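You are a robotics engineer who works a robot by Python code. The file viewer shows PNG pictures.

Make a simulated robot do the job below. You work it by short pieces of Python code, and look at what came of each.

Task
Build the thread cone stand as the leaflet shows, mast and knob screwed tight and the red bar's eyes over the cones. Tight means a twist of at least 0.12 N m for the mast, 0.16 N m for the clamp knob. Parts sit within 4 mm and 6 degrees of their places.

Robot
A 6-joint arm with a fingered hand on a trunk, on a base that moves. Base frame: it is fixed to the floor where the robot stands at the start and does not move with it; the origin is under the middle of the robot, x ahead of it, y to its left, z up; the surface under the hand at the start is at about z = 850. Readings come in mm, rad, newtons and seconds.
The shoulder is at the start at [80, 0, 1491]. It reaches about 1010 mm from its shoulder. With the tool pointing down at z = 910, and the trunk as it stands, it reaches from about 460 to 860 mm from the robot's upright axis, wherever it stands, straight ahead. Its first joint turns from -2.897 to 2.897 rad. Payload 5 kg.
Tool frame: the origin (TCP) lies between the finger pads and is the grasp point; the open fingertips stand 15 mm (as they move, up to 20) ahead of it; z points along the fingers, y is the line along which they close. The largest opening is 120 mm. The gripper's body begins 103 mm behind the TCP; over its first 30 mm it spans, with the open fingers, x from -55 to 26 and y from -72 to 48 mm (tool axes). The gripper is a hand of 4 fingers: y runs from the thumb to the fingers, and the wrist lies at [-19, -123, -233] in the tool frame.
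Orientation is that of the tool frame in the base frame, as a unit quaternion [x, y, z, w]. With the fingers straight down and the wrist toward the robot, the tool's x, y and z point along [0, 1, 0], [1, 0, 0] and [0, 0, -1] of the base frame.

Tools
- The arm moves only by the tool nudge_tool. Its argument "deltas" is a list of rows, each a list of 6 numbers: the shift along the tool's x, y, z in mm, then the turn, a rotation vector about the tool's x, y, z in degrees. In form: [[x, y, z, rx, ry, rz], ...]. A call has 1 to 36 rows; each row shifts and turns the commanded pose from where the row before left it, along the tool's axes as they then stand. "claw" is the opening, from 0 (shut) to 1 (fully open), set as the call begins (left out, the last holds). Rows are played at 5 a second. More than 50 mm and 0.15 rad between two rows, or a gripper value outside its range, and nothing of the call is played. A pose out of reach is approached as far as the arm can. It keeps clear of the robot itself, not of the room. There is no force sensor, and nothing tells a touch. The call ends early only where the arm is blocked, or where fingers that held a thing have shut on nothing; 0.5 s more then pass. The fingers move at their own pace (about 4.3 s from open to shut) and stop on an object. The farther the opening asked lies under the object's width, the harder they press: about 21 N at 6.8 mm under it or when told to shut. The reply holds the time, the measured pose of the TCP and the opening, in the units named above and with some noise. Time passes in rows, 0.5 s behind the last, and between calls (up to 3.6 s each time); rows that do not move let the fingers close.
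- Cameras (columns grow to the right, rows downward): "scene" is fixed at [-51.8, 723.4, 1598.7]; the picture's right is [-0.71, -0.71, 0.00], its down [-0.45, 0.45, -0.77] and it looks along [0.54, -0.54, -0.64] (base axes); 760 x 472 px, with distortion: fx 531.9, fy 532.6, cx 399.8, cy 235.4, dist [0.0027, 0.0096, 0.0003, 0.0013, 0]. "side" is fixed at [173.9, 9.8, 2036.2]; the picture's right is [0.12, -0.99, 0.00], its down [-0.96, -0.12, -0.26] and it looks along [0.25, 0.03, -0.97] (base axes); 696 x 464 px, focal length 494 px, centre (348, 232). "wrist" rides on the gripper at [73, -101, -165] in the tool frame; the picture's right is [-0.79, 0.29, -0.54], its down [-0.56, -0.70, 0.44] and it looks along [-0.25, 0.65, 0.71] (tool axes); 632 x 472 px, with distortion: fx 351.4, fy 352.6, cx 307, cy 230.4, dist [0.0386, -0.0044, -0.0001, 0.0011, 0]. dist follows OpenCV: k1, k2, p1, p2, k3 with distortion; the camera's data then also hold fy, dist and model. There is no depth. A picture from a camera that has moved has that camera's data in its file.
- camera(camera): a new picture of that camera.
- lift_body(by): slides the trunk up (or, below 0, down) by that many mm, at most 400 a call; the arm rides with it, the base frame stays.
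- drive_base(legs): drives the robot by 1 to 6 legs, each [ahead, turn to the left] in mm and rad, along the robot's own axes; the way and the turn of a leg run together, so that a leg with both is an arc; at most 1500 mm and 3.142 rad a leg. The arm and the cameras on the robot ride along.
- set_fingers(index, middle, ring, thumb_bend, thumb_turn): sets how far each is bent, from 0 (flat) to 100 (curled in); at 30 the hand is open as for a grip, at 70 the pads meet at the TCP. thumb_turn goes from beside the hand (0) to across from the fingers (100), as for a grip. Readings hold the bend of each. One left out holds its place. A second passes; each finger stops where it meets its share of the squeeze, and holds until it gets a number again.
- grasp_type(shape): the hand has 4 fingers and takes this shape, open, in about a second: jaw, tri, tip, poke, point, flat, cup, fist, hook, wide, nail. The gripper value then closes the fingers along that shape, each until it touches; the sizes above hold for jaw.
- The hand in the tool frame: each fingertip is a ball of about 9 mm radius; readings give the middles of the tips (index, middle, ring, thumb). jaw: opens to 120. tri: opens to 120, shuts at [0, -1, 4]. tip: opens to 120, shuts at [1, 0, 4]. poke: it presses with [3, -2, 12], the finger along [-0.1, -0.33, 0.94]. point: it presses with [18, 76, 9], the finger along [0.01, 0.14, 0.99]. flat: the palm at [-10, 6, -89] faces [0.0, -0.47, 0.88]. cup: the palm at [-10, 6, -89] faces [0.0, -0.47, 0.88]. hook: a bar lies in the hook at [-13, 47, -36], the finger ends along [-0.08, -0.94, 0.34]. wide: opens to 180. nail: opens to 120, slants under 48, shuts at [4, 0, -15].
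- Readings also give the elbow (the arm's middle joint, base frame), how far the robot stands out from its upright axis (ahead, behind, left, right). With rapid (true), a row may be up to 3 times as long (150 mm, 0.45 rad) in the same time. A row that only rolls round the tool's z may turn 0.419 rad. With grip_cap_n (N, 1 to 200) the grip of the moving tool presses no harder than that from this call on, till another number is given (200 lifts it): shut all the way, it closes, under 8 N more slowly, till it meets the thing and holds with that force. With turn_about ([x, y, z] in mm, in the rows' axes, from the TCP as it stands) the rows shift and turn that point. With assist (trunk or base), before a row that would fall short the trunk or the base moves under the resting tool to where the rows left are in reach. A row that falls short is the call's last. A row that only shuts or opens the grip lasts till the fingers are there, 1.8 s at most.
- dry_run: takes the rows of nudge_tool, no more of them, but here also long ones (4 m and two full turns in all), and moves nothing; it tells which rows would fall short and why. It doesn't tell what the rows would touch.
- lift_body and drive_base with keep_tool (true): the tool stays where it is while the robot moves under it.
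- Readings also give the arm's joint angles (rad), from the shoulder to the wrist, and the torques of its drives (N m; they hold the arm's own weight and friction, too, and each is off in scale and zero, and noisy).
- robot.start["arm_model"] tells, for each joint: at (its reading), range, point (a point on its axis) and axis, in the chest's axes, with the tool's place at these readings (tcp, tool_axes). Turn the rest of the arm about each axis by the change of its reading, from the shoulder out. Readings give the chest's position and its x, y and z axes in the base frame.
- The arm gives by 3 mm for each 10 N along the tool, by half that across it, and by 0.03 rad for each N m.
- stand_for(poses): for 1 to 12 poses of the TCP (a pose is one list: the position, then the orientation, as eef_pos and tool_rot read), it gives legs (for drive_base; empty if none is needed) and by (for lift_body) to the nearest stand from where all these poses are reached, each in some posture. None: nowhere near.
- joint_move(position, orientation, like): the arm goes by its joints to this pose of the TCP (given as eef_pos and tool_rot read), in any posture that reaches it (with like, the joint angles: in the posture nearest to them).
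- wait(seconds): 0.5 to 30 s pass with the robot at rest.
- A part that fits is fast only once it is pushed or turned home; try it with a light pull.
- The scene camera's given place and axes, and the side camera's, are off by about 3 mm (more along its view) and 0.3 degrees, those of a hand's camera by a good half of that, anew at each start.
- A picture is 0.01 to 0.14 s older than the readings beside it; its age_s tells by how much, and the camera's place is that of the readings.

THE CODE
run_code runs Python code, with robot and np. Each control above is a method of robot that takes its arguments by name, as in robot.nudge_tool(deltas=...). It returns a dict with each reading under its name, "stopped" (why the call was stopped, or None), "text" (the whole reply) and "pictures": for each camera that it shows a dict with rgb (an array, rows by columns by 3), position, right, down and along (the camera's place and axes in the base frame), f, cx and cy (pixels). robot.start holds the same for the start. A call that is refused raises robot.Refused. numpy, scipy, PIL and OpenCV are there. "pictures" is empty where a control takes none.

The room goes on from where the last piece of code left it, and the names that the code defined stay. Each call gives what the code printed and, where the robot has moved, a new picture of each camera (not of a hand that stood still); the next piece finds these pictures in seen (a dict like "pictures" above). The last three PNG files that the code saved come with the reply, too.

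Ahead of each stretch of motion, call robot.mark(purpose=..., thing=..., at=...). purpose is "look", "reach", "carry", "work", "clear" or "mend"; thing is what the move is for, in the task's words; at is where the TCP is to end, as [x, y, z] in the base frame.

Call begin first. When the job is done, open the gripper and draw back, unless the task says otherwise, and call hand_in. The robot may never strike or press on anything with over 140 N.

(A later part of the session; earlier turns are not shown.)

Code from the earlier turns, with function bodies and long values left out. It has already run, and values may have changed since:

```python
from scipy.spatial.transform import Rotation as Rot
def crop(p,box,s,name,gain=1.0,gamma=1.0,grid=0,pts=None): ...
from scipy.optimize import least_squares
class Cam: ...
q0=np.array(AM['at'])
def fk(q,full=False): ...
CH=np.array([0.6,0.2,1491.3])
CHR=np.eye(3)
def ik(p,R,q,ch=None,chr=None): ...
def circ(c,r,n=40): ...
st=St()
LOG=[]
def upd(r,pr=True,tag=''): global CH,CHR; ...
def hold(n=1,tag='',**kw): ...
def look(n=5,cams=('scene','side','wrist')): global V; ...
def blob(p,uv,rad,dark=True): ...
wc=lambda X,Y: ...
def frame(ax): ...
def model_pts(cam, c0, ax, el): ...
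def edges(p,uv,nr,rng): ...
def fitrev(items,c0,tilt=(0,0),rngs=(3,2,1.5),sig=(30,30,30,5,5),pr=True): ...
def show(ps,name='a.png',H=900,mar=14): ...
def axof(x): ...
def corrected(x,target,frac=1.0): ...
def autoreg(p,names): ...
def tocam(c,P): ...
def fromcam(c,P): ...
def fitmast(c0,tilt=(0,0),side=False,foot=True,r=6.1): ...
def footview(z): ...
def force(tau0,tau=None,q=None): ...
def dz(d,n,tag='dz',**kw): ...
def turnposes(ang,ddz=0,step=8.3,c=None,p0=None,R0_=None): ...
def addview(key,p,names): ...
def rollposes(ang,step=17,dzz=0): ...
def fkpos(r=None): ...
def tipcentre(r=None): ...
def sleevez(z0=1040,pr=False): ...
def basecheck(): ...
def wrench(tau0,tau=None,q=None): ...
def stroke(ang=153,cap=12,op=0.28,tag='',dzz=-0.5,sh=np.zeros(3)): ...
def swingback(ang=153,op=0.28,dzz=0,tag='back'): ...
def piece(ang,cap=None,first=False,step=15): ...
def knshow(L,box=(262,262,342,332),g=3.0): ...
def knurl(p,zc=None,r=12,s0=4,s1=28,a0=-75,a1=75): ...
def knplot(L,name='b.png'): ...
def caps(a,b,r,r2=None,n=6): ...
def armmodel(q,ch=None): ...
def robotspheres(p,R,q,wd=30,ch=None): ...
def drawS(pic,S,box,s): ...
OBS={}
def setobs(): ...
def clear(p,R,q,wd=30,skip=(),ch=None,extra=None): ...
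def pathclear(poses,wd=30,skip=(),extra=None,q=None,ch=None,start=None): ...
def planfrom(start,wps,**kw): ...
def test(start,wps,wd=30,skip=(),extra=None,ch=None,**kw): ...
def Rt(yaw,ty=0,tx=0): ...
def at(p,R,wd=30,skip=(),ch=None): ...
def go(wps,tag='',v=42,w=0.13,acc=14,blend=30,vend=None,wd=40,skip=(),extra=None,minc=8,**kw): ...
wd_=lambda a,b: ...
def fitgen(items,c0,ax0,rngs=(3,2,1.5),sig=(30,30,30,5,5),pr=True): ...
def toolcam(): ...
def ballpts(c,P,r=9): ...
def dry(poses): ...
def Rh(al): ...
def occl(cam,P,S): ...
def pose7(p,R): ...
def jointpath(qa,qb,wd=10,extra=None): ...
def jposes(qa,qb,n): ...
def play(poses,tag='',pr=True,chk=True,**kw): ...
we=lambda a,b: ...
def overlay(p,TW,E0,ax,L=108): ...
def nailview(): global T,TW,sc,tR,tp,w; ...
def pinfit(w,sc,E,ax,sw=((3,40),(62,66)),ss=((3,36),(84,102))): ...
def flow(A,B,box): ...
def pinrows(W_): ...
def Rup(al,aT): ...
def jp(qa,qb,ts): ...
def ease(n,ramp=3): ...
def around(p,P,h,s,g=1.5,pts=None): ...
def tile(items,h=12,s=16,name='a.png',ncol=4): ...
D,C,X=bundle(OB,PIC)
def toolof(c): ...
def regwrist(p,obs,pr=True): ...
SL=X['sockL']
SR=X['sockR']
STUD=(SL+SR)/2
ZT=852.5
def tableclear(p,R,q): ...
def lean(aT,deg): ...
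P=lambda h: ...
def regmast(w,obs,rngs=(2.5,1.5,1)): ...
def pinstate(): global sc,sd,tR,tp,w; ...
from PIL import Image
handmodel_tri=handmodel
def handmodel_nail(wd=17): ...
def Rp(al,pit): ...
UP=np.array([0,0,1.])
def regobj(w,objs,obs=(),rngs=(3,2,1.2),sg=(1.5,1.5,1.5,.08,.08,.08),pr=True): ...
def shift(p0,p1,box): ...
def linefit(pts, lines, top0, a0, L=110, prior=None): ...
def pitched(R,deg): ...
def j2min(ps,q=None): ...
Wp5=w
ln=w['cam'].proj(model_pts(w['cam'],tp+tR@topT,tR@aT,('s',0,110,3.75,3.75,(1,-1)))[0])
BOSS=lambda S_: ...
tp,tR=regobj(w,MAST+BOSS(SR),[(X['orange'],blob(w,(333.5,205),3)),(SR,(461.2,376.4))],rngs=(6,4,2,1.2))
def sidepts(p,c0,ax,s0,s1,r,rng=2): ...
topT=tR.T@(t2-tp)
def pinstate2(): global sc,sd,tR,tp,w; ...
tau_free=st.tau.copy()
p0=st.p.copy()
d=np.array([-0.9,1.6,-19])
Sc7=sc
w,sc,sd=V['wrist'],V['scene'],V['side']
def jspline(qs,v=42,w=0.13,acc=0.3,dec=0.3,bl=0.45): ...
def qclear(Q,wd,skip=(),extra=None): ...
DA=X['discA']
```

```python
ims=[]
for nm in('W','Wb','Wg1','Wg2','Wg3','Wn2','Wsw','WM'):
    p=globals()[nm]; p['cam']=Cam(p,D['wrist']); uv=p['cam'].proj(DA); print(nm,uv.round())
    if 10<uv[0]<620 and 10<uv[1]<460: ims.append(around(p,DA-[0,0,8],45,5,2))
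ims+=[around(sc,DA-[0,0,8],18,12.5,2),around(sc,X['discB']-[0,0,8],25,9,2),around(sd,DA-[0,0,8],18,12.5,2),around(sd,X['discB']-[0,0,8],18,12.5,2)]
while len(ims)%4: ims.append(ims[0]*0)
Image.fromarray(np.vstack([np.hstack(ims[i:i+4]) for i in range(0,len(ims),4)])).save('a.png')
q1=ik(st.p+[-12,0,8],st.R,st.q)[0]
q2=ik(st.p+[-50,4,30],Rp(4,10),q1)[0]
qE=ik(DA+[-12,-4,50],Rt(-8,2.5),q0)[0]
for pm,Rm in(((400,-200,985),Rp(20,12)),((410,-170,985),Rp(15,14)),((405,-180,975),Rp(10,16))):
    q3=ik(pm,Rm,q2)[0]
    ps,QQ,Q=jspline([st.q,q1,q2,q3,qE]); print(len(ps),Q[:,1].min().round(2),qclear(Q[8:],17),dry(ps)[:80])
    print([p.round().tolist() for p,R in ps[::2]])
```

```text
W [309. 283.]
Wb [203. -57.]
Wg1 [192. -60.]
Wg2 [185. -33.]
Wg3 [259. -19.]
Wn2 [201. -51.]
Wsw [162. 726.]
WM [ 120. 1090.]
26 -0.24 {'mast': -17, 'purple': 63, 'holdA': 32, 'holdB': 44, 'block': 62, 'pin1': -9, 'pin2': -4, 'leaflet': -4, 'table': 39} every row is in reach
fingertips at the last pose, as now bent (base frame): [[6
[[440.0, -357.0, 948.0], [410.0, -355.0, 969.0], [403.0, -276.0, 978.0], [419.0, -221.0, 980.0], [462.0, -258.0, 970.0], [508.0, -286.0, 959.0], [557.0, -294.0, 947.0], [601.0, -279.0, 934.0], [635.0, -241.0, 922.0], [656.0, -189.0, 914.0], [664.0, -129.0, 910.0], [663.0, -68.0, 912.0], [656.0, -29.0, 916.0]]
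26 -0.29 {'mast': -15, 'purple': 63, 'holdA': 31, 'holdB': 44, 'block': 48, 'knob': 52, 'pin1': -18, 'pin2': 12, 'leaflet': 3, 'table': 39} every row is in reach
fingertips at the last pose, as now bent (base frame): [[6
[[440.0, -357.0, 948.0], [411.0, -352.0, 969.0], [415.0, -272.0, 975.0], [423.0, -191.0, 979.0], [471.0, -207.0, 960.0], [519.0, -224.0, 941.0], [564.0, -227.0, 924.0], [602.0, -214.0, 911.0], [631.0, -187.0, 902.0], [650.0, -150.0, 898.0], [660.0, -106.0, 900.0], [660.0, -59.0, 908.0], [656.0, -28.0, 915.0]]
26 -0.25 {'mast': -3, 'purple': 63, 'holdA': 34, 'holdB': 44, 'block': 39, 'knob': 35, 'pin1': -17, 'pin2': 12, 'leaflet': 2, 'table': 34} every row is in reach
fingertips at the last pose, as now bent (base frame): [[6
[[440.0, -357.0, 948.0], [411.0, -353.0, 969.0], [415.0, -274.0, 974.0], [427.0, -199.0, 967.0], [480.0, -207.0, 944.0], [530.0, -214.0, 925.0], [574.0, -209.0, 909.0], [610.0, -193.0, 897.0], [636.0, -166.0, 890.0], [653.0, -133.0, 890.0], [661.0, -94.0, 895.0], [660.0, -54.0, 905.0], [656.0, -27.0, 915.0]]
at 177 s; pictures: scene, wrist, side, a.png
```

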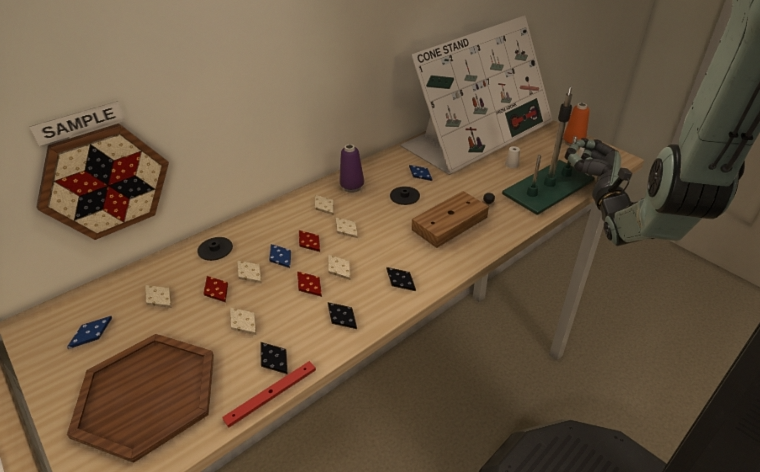

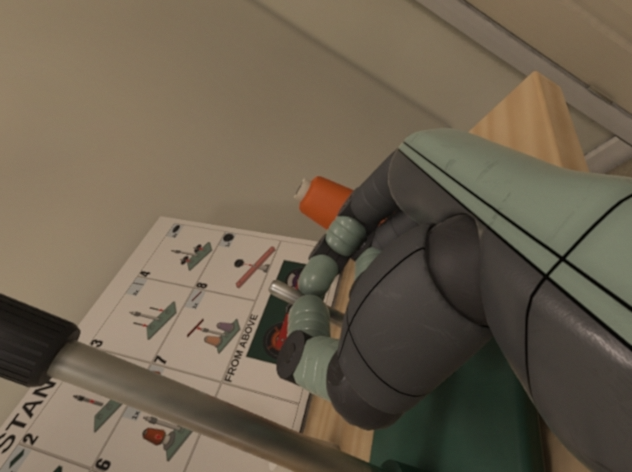

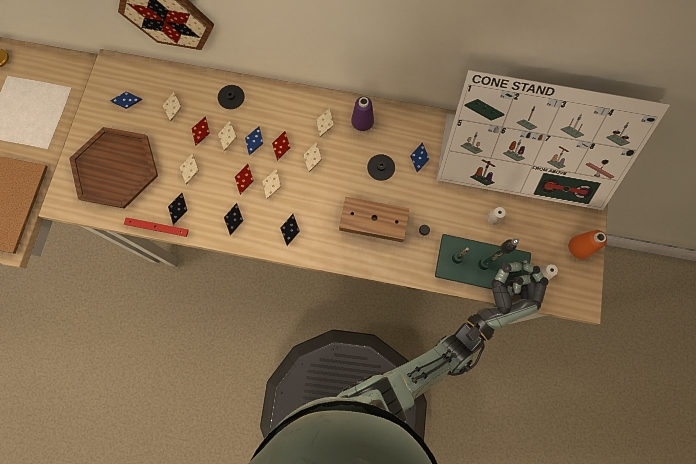

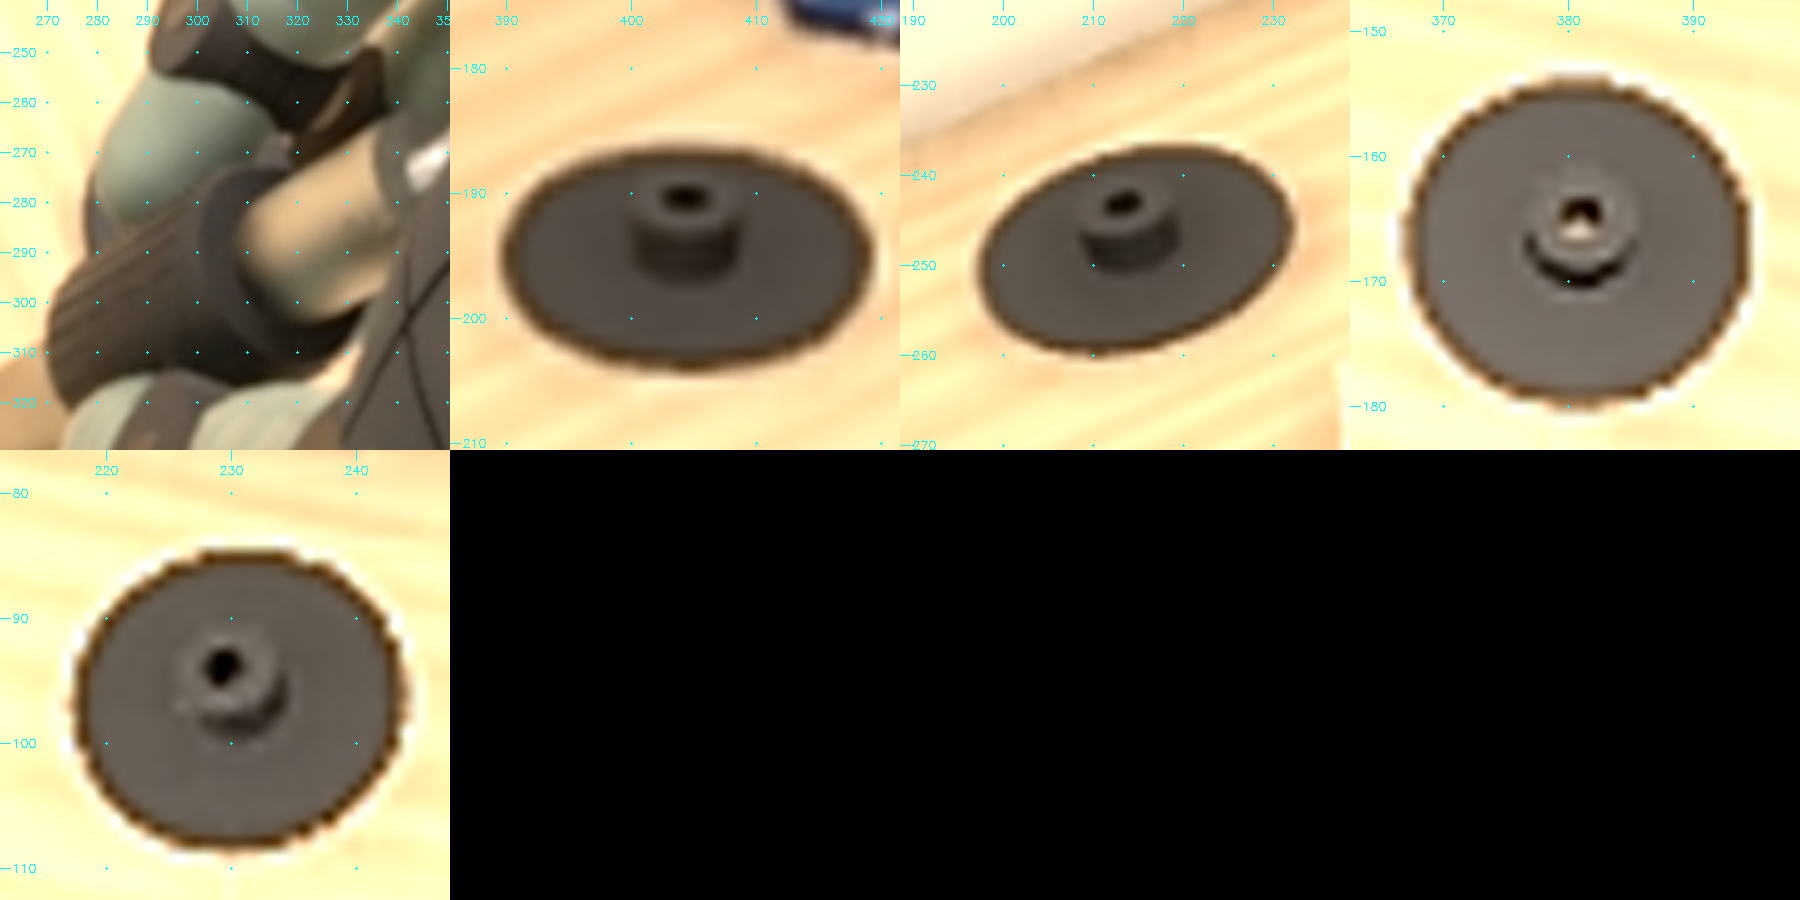

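```python
q1=ik(st.p+[-20,1,10],st.R,st.q)[0]
q2=ik(st.p+[-52,6,32],Rp(4,10),q1)[0]
q3=ik((405,-195,980),Rp(18,13),q2)[0]
q4=ik((500,-80,985),Rp(14,11),q3)[0]
def viaq(qa,qb,t,P):
    qm=qa+(qb-qa)*t; idx=[0,1,3]
    def f(x): q=qm.copy(); q[idx]=x; return fk(q)[0]+CH-P
    s=least_squares(f,qm[idx]); qm[idx]=s.x; return qm
pE=fk(qE)[0]+CH; p4=fk(q4)[0]+CH
mids=[viaq(q4,qE,t,p4+(pE-p4)*t+[0,0,40*t*(1-t)]) for t in(.25,.5,.75)]
ps,QQ,Q=jspline([st.q,q1,q2,q3,q4]+mids+[qE],v=38,w=0.14,acc=0.2); print(len(ps),Q[:,1].min().round(2),qclear(Q[8:],17),dry(ps)[:120])
for (p,R),q in zip(ps,QQ): print(p.round(),q.round(2))
```

```text
30 -0.31 {'mast': 31, 'purple': 63, 'holdB': 51, 'block': 47, 'knob': 69, 'pin1': 15, 'pin2': 19, 'table': 44} would fall short: row 16, 17, 18, 19, 20, 21, 22, 23, 24, 25, 26, 27, 28, 29 (row 16: the arm would meet the robot's bod
[ 441. -356.  946.] [ 1.02  0.    0.    0.82 -0.42  0.89  2.  ]
[ 430. -357.  953.] [ 1.06 -0.03  0.    0.88 -0.49  0.89  2.05]
[ 418. -356.  963.] [ 1.12 -0.04  0.    0.92 -0.59  0.93  2.13]
[ 404. -349.  973.] [ 1.2  -0.06  0.    0.96 -0.74  0.99  2.23]
[ 403. -314.  975.] [ 1.2  -0.11  0.    1.   -0.8   1.04  2.28]
[ 406. -276.  975.] [ 1.17 -0.15  0.    1.04 -0.81  1.07  2.29]
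[ 408. -238.  977.] [ 1.13 -0.2   0.    1.08 -0.82  1.1   2.29]
[ 410. -200.  983.] [ 1.07 -0.25  0.    1.11 -0.79  1.12  2.27]
[ 425. -182.  998.] [ 0.91 -0.26  0.    1.13 -0.61  1.09  2.13]
[ 442. -169. 1009.] [ 0.75 -0.26  0.    1.14 -0.41  1.04  1.98]
[ 458. -153. 1013.] [ 0.59 -0.26  0.    1.15 -0.21  1.    1.83]
[ 473. -135. 1011.] [ 0.43 -0.27  0.    1.16 -0.01  0.96  1.67]
[ 487. -112. 1002.] [ 0.27 -0.27  0.    1.17  0.19  0.92  1.52]
[505. -85. 987.] [ 0.14 -0.28  0.    1.21  0.35  0.82  1.35]
[521. -72. 981.] [ 0.13 -0.29  0.    1.29  0.35  0.67  1.22]
[533. -67. 978.] [ 0.16 -0.3   0.    1.37  0.31  0.53  1.13]
[545. -62. 974.] [ 0.18 -0.31  0.    1.44  0.27  0.39  1.03]
[556. -58. 970.] [ 0.19 -0.3   0.    1.5   0.24  0.25  0.94]
[568. -53. 966.] [ 0.19 -0.29  0.    1.55  0.2   0.12  0.86]
[578. -49. 961.] [ 0.19 -0.27  0.    1.59  0.16 -0.01  0.77]
[588. -46. 955.] [ 0.19 -0.24  0.    1.61  0.13 -0.13  0.69]
[598. -42. 950.] [ 0.17 -0.2   0.    1.63  0.09 -0.25  0.61]
[608. -38. 944.] [ 0.16 -0.16  0.    1.64  0.06 -0.38  0.53]
[617. -36. 938.] [ 0.14 -0.11  0.    1.63  0.03 -0.49  0.45]
[626. -33. 930.] [ 0.12 -0.06  0.    1.61 -0.01 -0.61  0.38]
[636. -30. 922.] [ 0.1   0.01  0.    1.57 -0.04 -0.72  0.3 ]
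[645. -27. 917.] [ 0.07  0.08  0.    1.53 -0.07 -0.83  0.23]
[651. -24. 915.] [ 0.05  0.13  0.    1.49 -0.09 -0.92  0.17]
[654. -23. 916.] [ 0.04  0.17  0.    1.46 -0.11 -0.97  0.14]
[655. -23. 917.] [ 0.03  0.18  0.    1.45 -0.12 -1.    0.12]
at 177 s; pictures: scene, wrist, side
```

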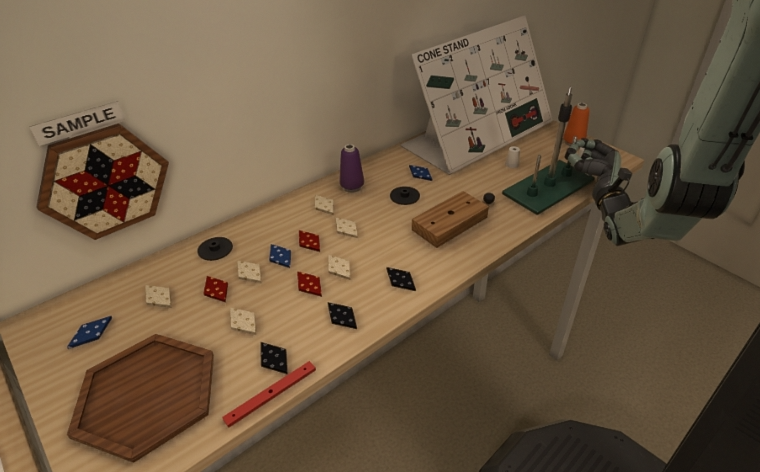

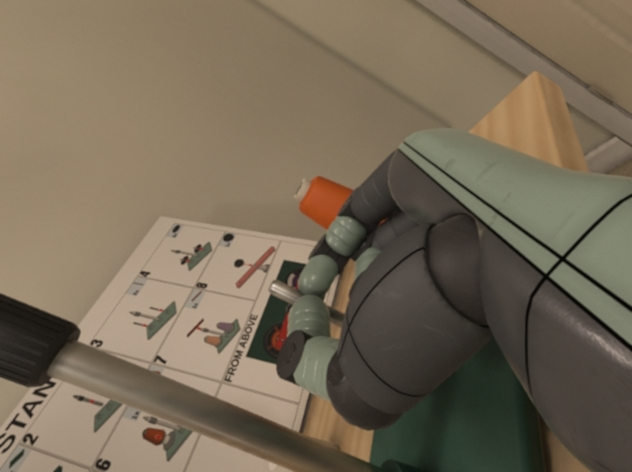

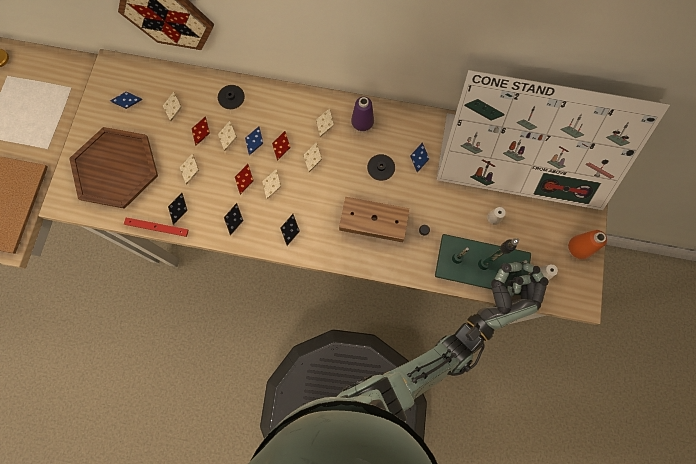

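```python
q4=ik((505,-85,982),Rp(14,12),q3)[0]; p4=fk(q4)[0]+CH
mids=[viaq(q4,qE,t,p4+(pE-p4)*t+np.array([150,0,30])*t*(1-t)) for t in(.25,.5,.75)]
for w_ in(0.14,0.137,0.134,0.131,0.128,0.125):
    ps,QQ,Q=jspline([st.q,q1,q2,q3,q4]+mids+[qE],v=38,w=w_,acc=0.2)
    if np.abs(QQ[:,5]).min()>0.04: break
c=qclear(Q[8:],17); t=dry(ps); print(len(ps),np.abs(QQ[:,5]).min(),Q[:,1].min().round(2),c,t[:60]); assert t.startswith('every') and min(c.values())>=12 and Q[:,1].min()>-0.275
robot.mark(purpose='clear',thing='second pin',at=[404,-349,973])
hold(1,'open',claw=0.14); assert st.r['gripper_width']>13
robot.mark(purpose='reach',thing='first disc',at=(DA+[0,0,2]).round().tolist())
play(ps,'swing to disc',chk=False); print(st.q)
look(10); w,sc,sd=V['wrist'],V['scene'],V['side']
Image.fromarray(np.hstack([around(sc,STUD+[0,0,60],45,10),around(sd,STUD+[0,0,30],45,10)])).save('a.png')
```

```text
31 0.04818428221876827 -0.26 {'mast': 31, 'purple': 63, 'holdB': 51, 'block': 46, 'knob': 62, 'pin1': 12, 'pin2': 19, 'table': 44} every row is in reach
fingertips at the last pose, as now be
open t 178.6 stop: None | cmd [ 449.  -357.6  943.2] yaw -91.8 err [-2.5 -0.3 -1.7] rot [ 0.29  0.09 -0.25] w 17.9 ch 1561.0
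    tips [[3.8, 18.5, -14.5], [-12.8, -3.3, -55.7], [-33.6, -7.6, -66.4], [2.8, -18.9, -16.5]] bend [73.0, 93.0, 95.0, 48.0, 100.0] tau [0.17, 8.22, -0.23, 8.29, 0.54, 1.47, -0.1]
swing to disc t 185.2 stop: None | cmd [655.  -22.6 916.9] yaw -8.0 err [-2.5 -3.1 -0.7] rot [-0.1  -0.01 -0.27] w 17.8 ch 1561.1
    tips [[3.8, 18.5, -14.5], [-10.7, -4.1, -55.9], [-33.6, -7.6, -66.4], [2.8, -18.9, -16.5]] bend [73.0, 93.0, 95.0, 48.0, 100.0] tau [0.14, 13.04, -0.03, 10.62, -0.16, 0.89, 0.17]
[ 0.035  0.173  0.     1.464 -0.12  -1.     0.124]
tool by cam [652.2 -25.  916.9] err [-2.8 -2.4  0.1] [-0.11  0.1  -0.15]
at 185 s; pictures: scene, wrist, side, a.png
```

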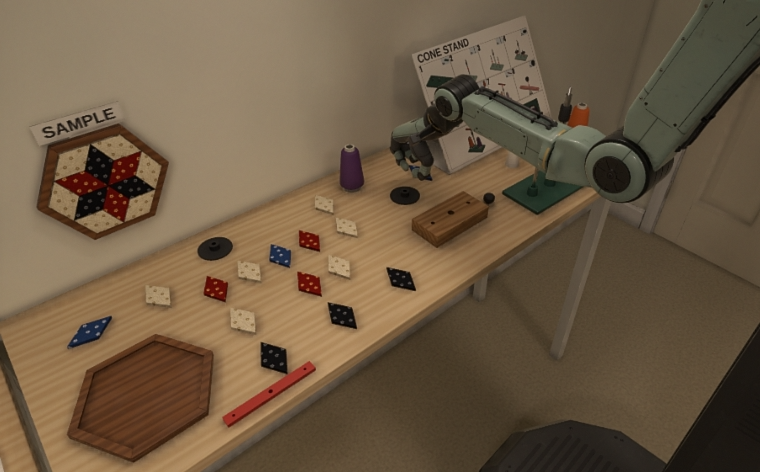

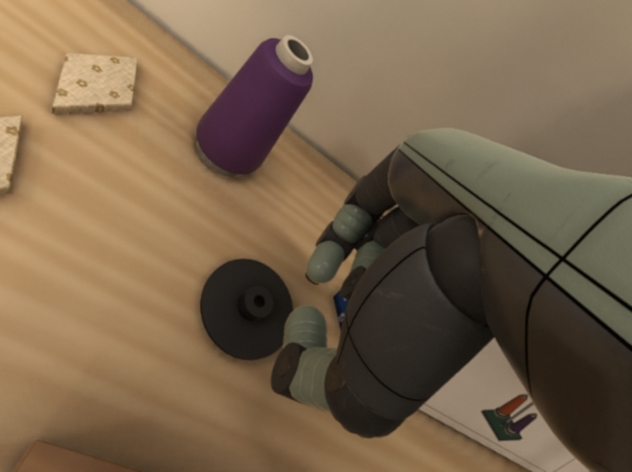

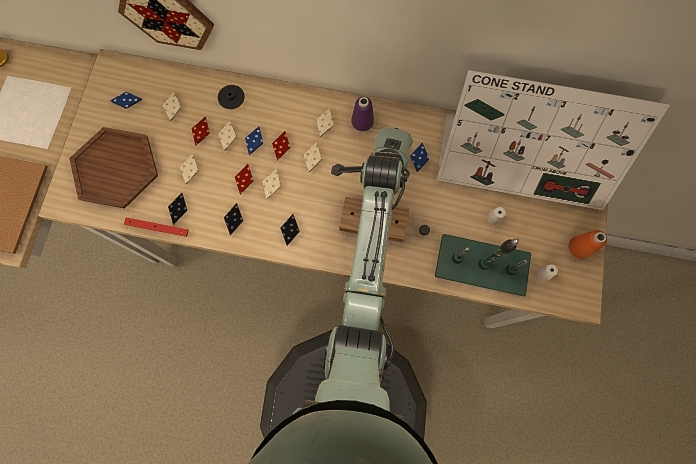

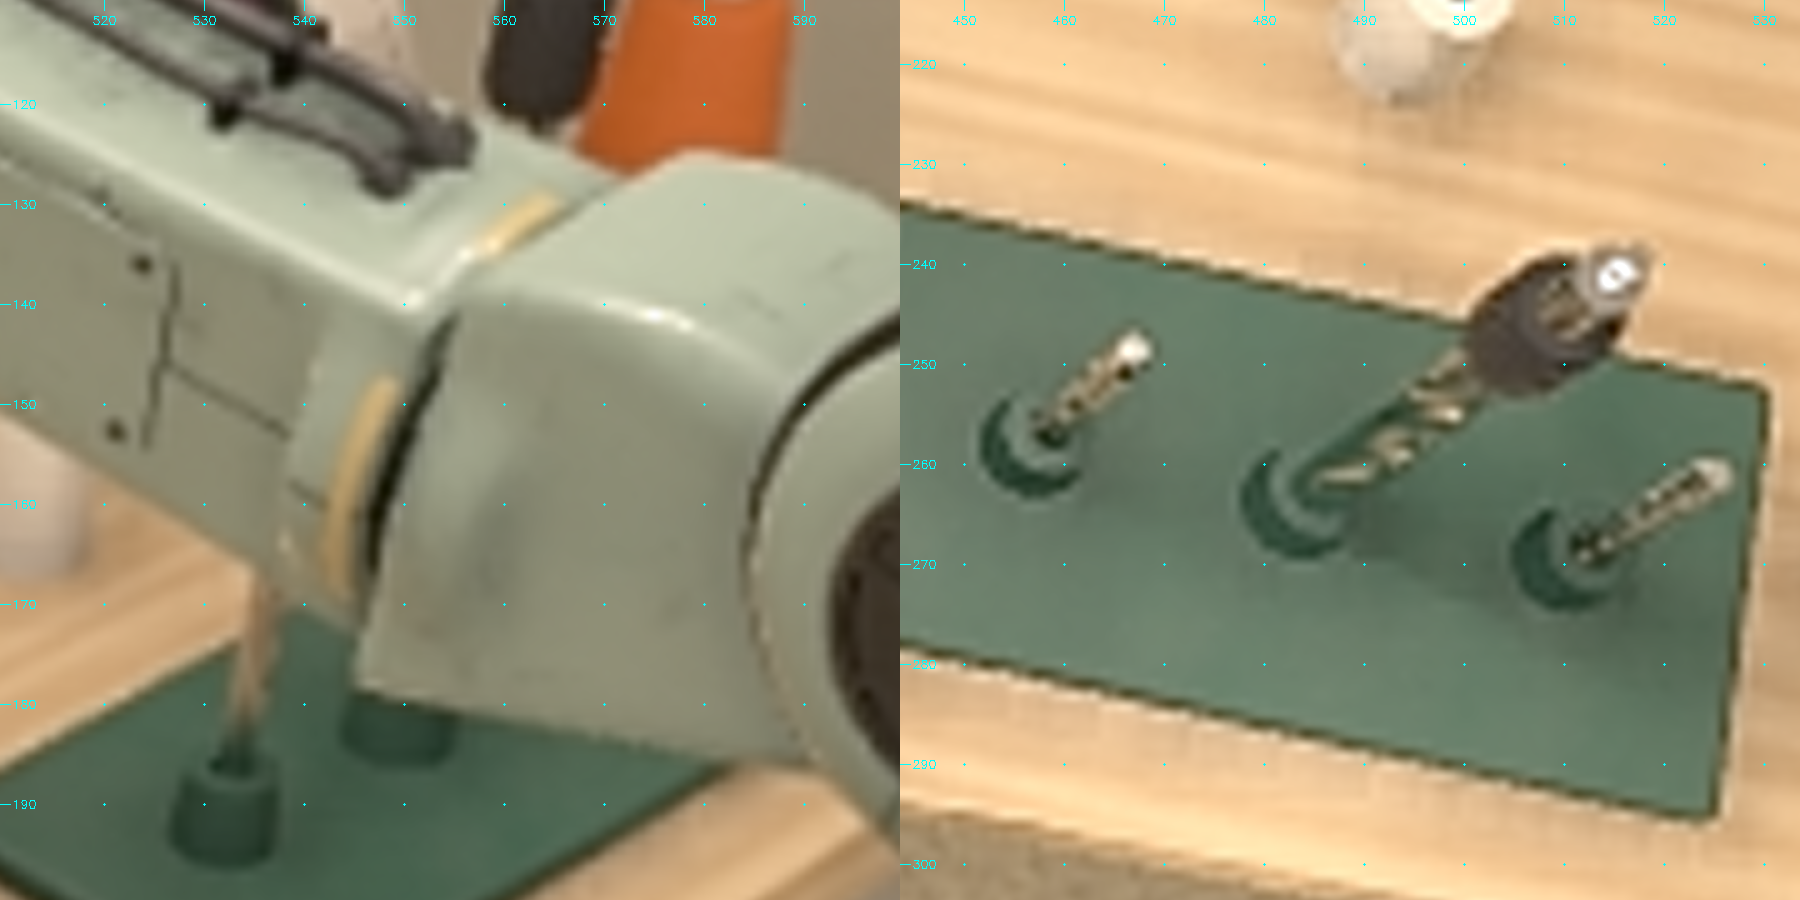

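```python
PT1=sd['cam'].atz(blob(sd,(466.9,248.4),1.6,False),965.6); PT2=sd['cam'].atz(blob(sd,(524.9,261),1.6,False),965.6); print(PT1-SL,PT2-SR)
Dpins=sd
look(16,('wrist','scene')); w,sc=V['wrist'],V['scene']; Wd0=w
tp,tR=regobj(w,[],[(DA,blob(w,(259.5,301),6)),(X['purple'],blob(w,(297,49),12))],rngs=(1,))
def fitdims(items,c0,par,rngs=(3,2,1.2),sg=None):
    # items: (pic, lambda par: el); par: dict of sizes; axis vertical through c0 (x,y free)
    ks=list(par); x=np.r_[c0[:2],[par[k] for k in ks]]; xp=x.copy(); sig=np.r_[3,3,[(sg or {}).get(k,3) for k in ks]]
    mk=lambda x,p,fe:model_pts(p['cam'],np.r_[x[:2],c0[2]],UP,fe(dict(zip(ks,x[2:]))))
    for rng in rngs:
        obs=[]; x_=x.copy()
        for p,fe in items:
            P,Q=mk(x,p,fe); uv=p['cam'].proj(P); tg=p['cam'].proj(Q)-uv; tg/=np.linalg.norm(tg,axis=1)[:,None]; nr=np.c_[-tg[:,1],tg[:,0]]; obs.append(edges(p,uv,nr,rng*(1.5 if p['f']<400 else .7))+(nr,))
        def f(x,sep=False):
            r=[((p['cam'].proj(mk(x,p,fe)[0])-e)*nr).sum(1)*ww/0.4 for (p,fe),(e,ww,nr) in zip(items,obs)]
            return r if sep else np.r_[np.concatenate(r),(x-xp)/sig]
        x=least_squares(f,x,loss='soft_l1').x
    for p,fe in items: p['ov']=[]
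    for p,fe in items: p['ov'].append(p['cam'].proj(mk(x,p,fe)[0]))
    out=dict(zip(ks,x[2:].round(2).tolist())); print(x[:2].round(2),out,[round(float(np.sqrt((r**2).mean())*.4),2) for r in f(x,True)]); return x[:2],out
def bright(p,g=5):
    q=dict(p); q.pop('sm',None); q['rgbf']=np.clip(p['rgbf']*g,0,255); return q
wB=bright(w)
xy,dm=fitdims([(w,lambda d:('c',d['t'],d['R'],100,260)),(w,lambda d:('c',0,d['R'],-80,10)),(wB,lambda d:('c',d['H'],d['h'],-180,170)),(wB,lambda d:('c',d['H'],d['r'],-70,70)),(wB,lambda d:('c',d['t'],d['r'],-70,70)),(sc,lambda d:('c',d['t'],d['R'],100,260)),(sc,lambda d:('c',0,d['R'],-80,80))],np.r_[DA[:2],ZT],dict(t=2.5,R=34,H=14.5,h=4.7,r=10.5))
Image.fromarray(np.hstack([crop(w,(195,255,305,365),8,None,3.5,.8,10,np.vstack(w['ov']+wB['ov'])),crop(w,(185,25,325,185),5.5,None,1.5,.8,10)])).save('a.png')
```

```text
[-0.0296916  -0.5807037  82.70042775] [ 0.46666059 -0.09005015 82.70074468]
tool by cam [652.2 -25.  916.9] err [-2.8 -2.4  0.1] [-0.11  0.1  -0.15]
reg [ 0.    0.79 -1.08 -0.01 -0.01  0.04] rms [] [[-0.2, 0.1], [0.2, -0.0]] tool-cmd [-3.9 -2.7 -1.4]
[666.75 -18.47] {'t': 2.97, 'R': 35.69, 'H': 15.03, 'h': 4.25, 'r': 10.95} [0.07, 0.11, 0.09, 0.27, 0.15, 0.17, 0.12]
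at 185 s; pictures: a.png
```

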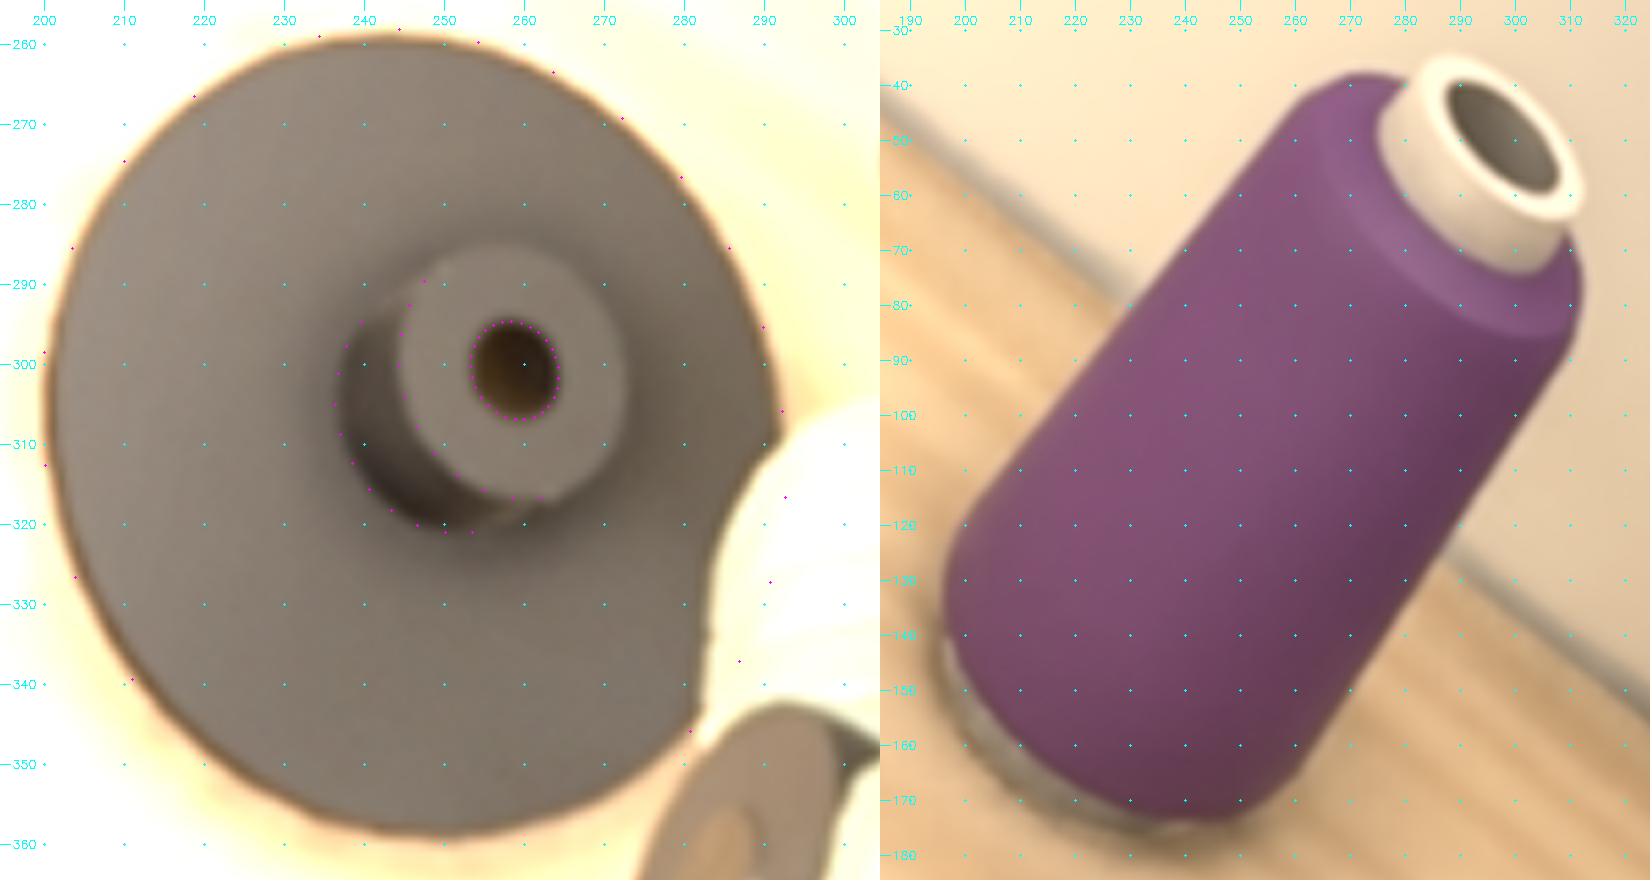

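```python
handmodel=handmodel_tri
xyP,dP=fitdims([(w,lambda d:('s',20,85,d['r20'],d['r85'],(1,-1))),(w,lambda d:('c',d['H'],d['h'],-180,170)),(w,lambda d:('c',d['H'],d['rt'],100,260)),(sc,lambda d:('s',20,85,d['r20'],d['r85'],(1,-1))),(sd,lambda d:('s',20,85,d['r20'],d['r85'],(1,-1))),(sd,lambda d:('c',d['H'],d['h'],-180,170))],np.r_[X['purple'][:2],ZT],dict(r20=28.5,r85=21.5,H=110,h=8.5,rt=12.5))
def colclear(S_,R,zs,wd):
    m=1e9; j2=9
    for z in zs:
        p=np.r_[S_[:2],z]; q,e=ik(p,R,q0); m=min(m,clear(p,R,q,wd)['mast']); j2=min(j2,q[1])
    return '%4.0f/%.2f'%(m,j2)
for yw in(-40,-30,-20,-10,0,10,20,30):
    print(yw,[colclear(SL,Rt(yw,ty),range(895,1000,10),22) for ty in(0,2,3,4,6,8)])
```

```text
[785.91  43.35] {'r20': 29.03, 'r85': 21.98, 'H': 110.49, 'h': 7.72, 'rt': 7.91} [0.07, 0.15, 0.03, 0.08, 0.19, 0.31]
-40 ['  -7/-0.17', '  -3/-0.17', '  -2/-0.17', '  -0/-0.17', '   2/-0.16', '   4/-0.16']
-30 ['  -2/-0.17', '   1/-0.17', '   3/-0.17', '   4/-0.17', '   5/-0.17', '   7/-0.17']
-20 ['   1/-0.15', '   5/-0.15', '   6/-0.16', '   8/-0.16', '  10/-0.16', '  12/-0.17']
-10 ['   2/-0.12', '   6/-0.13', '   8/-0.13', '  10/-0.14', '  13/-0.15', '  16/-0.16']
0 ['   1/-0.08', '   5/-0.09', '   7/-0.10', '   9/-0.10', '  13/-0.12', '  17/-0.13']
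10 ['  -2/-0.03', '   2/-0.05', '   4/-0.06', '   7/-0.06', '  11/-0.08', '  15/-0.10']
20 ['  -7/0.02', '  -2/0.00', '  -0/-0.01', '   2/-0.02', '   7/-0.04', '  11/-0.05']
30 [' -13/0.07', '  -8/0.05', '  -6/0.04', '  -4/0.03', '   1/0.01', '   5/-0.01']
at 185 s; pictures: none, as the robot has not moved
```

```python
DA=np.array([666.85,-18.5,867.3]); RL=Rt(-10,3)
err=tp-st.p
upd(robot.grasp_type(shape='tri'),True,'tri')
HUBT=np.array([0,0,2.0])   # hub top centre in the tool frame when gripped
tgt=DA-RL@HUBT-err+[0,0,9]
p0=st.p.copy(); R0_=st.R.copy(); rv=Rot.from_matrix(RL@R0_.T).as_rotvec()
ps=[(p0+(tgt-p0)*np.array([min(1,t*1.4),min(1,t*1.4),t]),Rot.from_rotvec(rv*min(1,t*1.4)).as_matrix()@R0_) for t in ease(13)]
play(ps,'over hub',claw=0.31); tau_free=st.tau.copy()
look(12,('wrist','scene')); w,sc=V['wrist'],V['scene']; Wd1=w
tp,tR=toolof(w['cam']); TW=np.array(st.r['fingertips'])@tR.T+tp
Image.fromarray(np.hstack([crop(w,(215,215,365,375),6,None,2.2,.8,10,np.vstack([ballpts(w['cam'],TW[i],9) for i in(0,1,3)]+[w['cam'].proj(circ(DA,11))])),around(sc,DA,24,20,1.6)])).save('a.png')
```

```text
tri t 186.1 stop: None | cmd [655.  -22.6 916.9] yaw -8.0 err [-2.3 -3.  -0.8] rot [-0.1  -0.01 -0.27] w 109.4 ch 1561.0
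    tips [[10.5, 64.8, 5.3], [-11.5, 63.8, 5.6], [-33.6, -7.6, -66.4], [1.1, -65.9, 3.5]] bend [33.0, 34.0, 95.0, 34.0, 98.0] tau [0.43, 12.87, -0.05, 11.2, -0.17, 1.03, 0.11]
over hub t 189.3 stop: None | cmd [670.7 -15.7 879.7] yaw -10.0 err [-1.7 -0.1 -0.8] rot [-0.03 -0.18 -0.22] w 38.3 ch 1561.0
    tips [[10.9, 26.3, 5.8], [-11.0, 28.6, 4.1], [-33.7, -8.1, -64.9], [-0.6, -28.0, 3.7]] bend [58.0, 58.0, 95.0, 57.0, 100.0] tau [0.13, 13.63, 0.1, 10.77, -0.35, 1.02, 0.14]
tool by cam [667.  -17.  878.2] err [-3.7 -1.2 -1.5] [ 0.12 -0.22 -0.24]
at 189 s; pictures: scene, wrist, side, a.png
```

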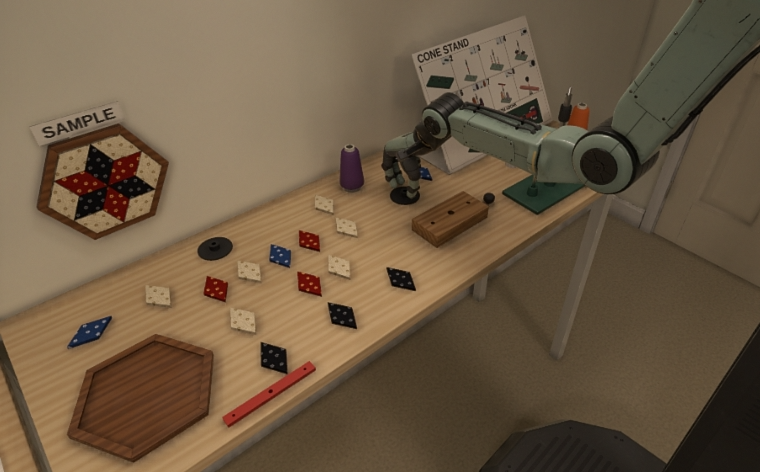

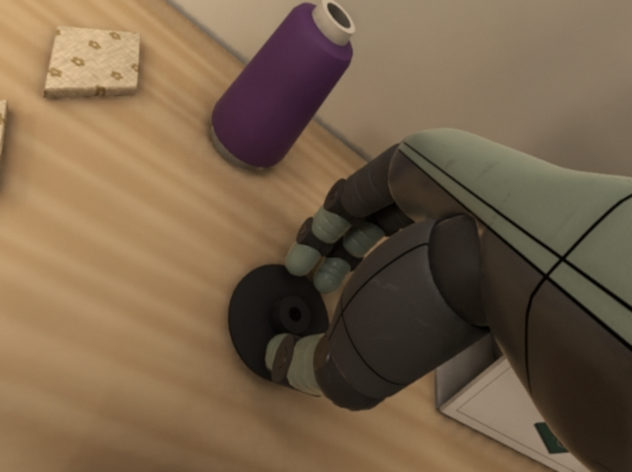

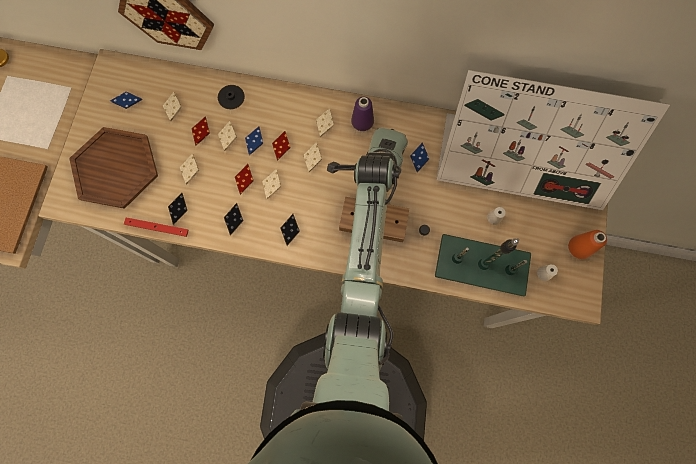

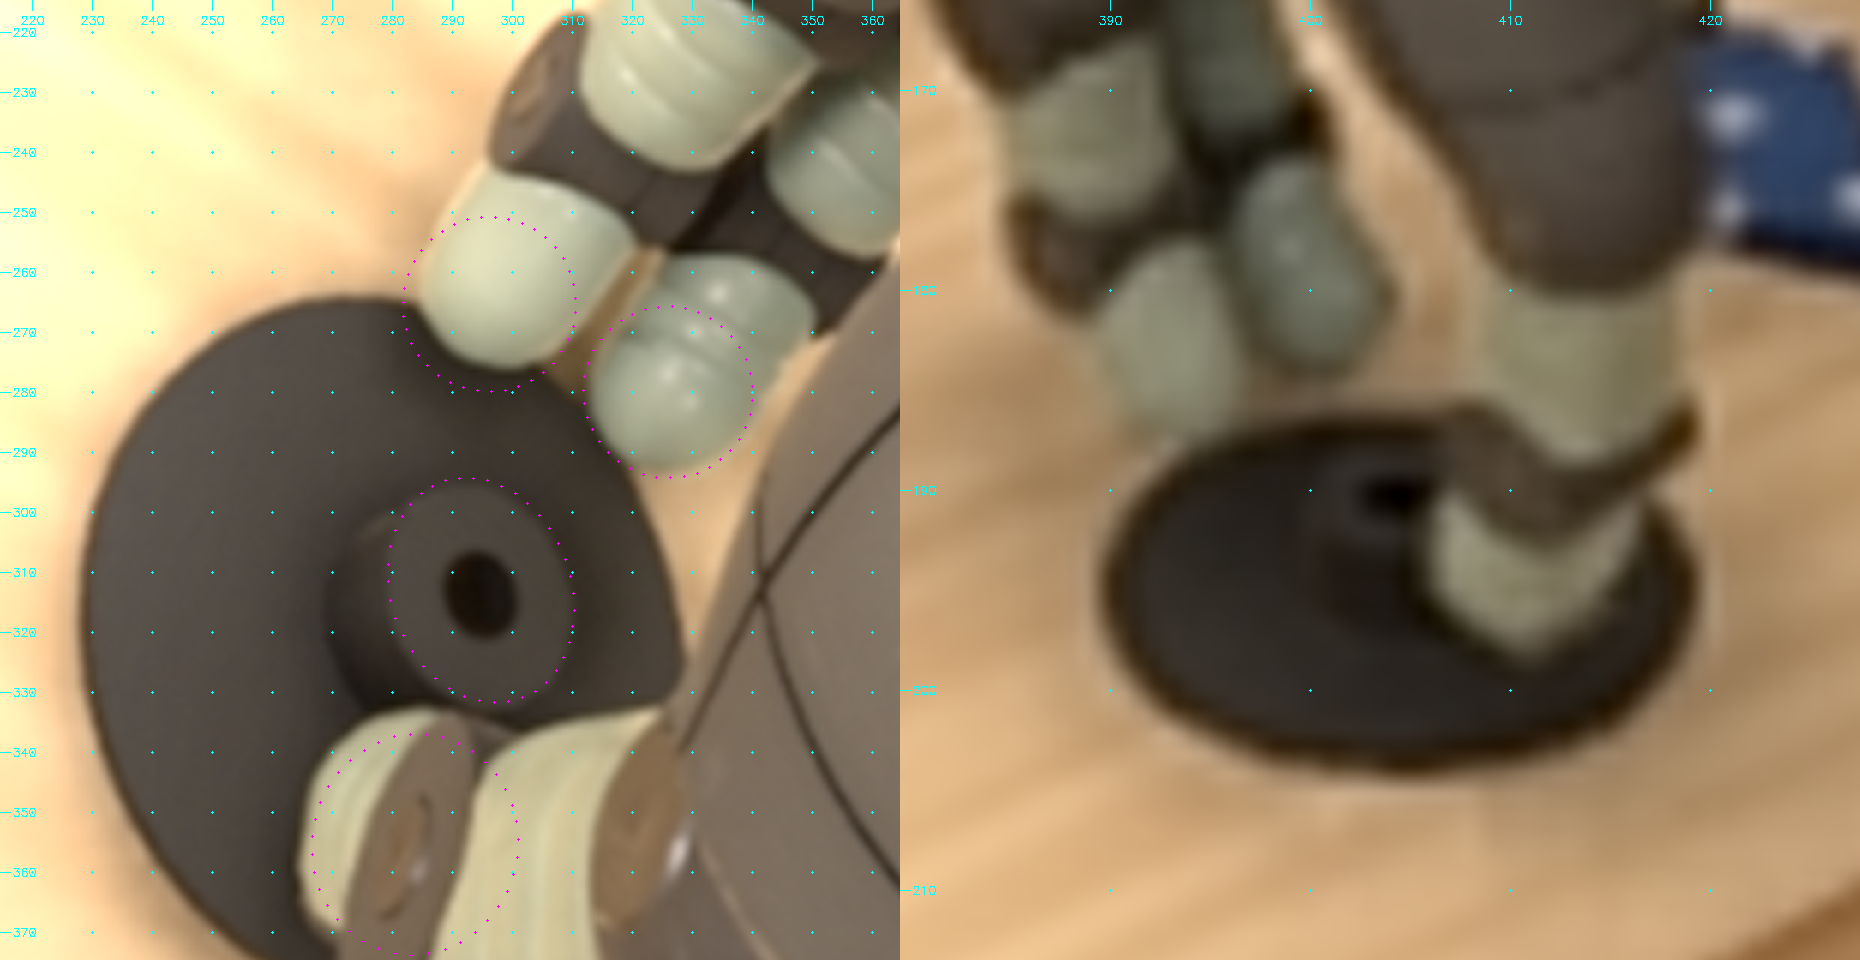

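```python
PC0=np.r_[xyP,ZT]
DISC=lambda c:[(np.r_[c[:2],ZT],('c',3,35.5,-170,-90)),(np.r_[c[:2],ZT],('c',0,35.5,-80,20))]
def regA():
    global tp,tR
    tp,tR=regobj(w,DISC(DA)+[(PC0,('s',20,85,29,22,(1,-1)))],[(DA,blob(w,w['cam'].proj(DA),7))],rngs=(3,2,1.2)); print('hub in tool',(tR.T@(DA-tp)).round(1))
regA()
d=tR@(tR.T@(DA-tp)-np.array([0,0.5,1.5])); print(d)
p0=st.p.copy(); play([(p0+d*np.array([1,1,t]),st.R) for t in(.3,.65,.88,1)],'down'); print(force(tau_free))
look(12,('wrist','scene')); w,sc=V['wrist'],V['scene']; regA()
Image.fromarray(np.hstack([crop(w,(215,215,365,375),6,None,2.2,.8,10,np.vstack(w['ov'])),around(sc,DA,24,20,1.6)])).save('a.png')
```

```text
reg [ 0.29 -0.78 -0.44  0.02 -0.01 -0.04] rms [0.33, 0.35, 0.1] [[-0.0, 0.0]] tool-cmd [-3.  -1.3 -2.6]
hub in tool [-1.1 -0.6  9.9]
[-1.34079411 -1.33030197 -8.35015278]
down t 190.6 stop: None | cmd [669.4 -17.1 871.4] yaw -10.0 err [-0.7 -1.2 -1.1] rot [-0.03 -0.18 -0.22] w 38.3 ch 1561.0
    tips [[10.9, 26.3, 5.8], [-11.0, 28.6, 4.1], [-33.7, -8.1, -64.9], [-0.6, -28.0, 3.7]] bend [58.0, 58.0, 95.0, 57.0, 100.0] tau [0.2, 14.27, -0.01, 10.53, -0.31, 1.04, 0.15]
[-0.6  0.1  0.3]
tool by cam [667.4 -17.9 871.1] err [-2.  -0.8 -0.3] [ 0.07 -0.24 -0.28]
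reg [ 0.15  0.86 -0.09  0.01 -0.01 -0.05] rms [0.15, 0.41, 0.12] [[-0.1, 0.1]] tool-cmd [-2.4 -1.6 -2.4]
hub in tool [ 0.3 -0.1  1.6]
at 191 s; pictures: scene, wrist, side, a.png
```

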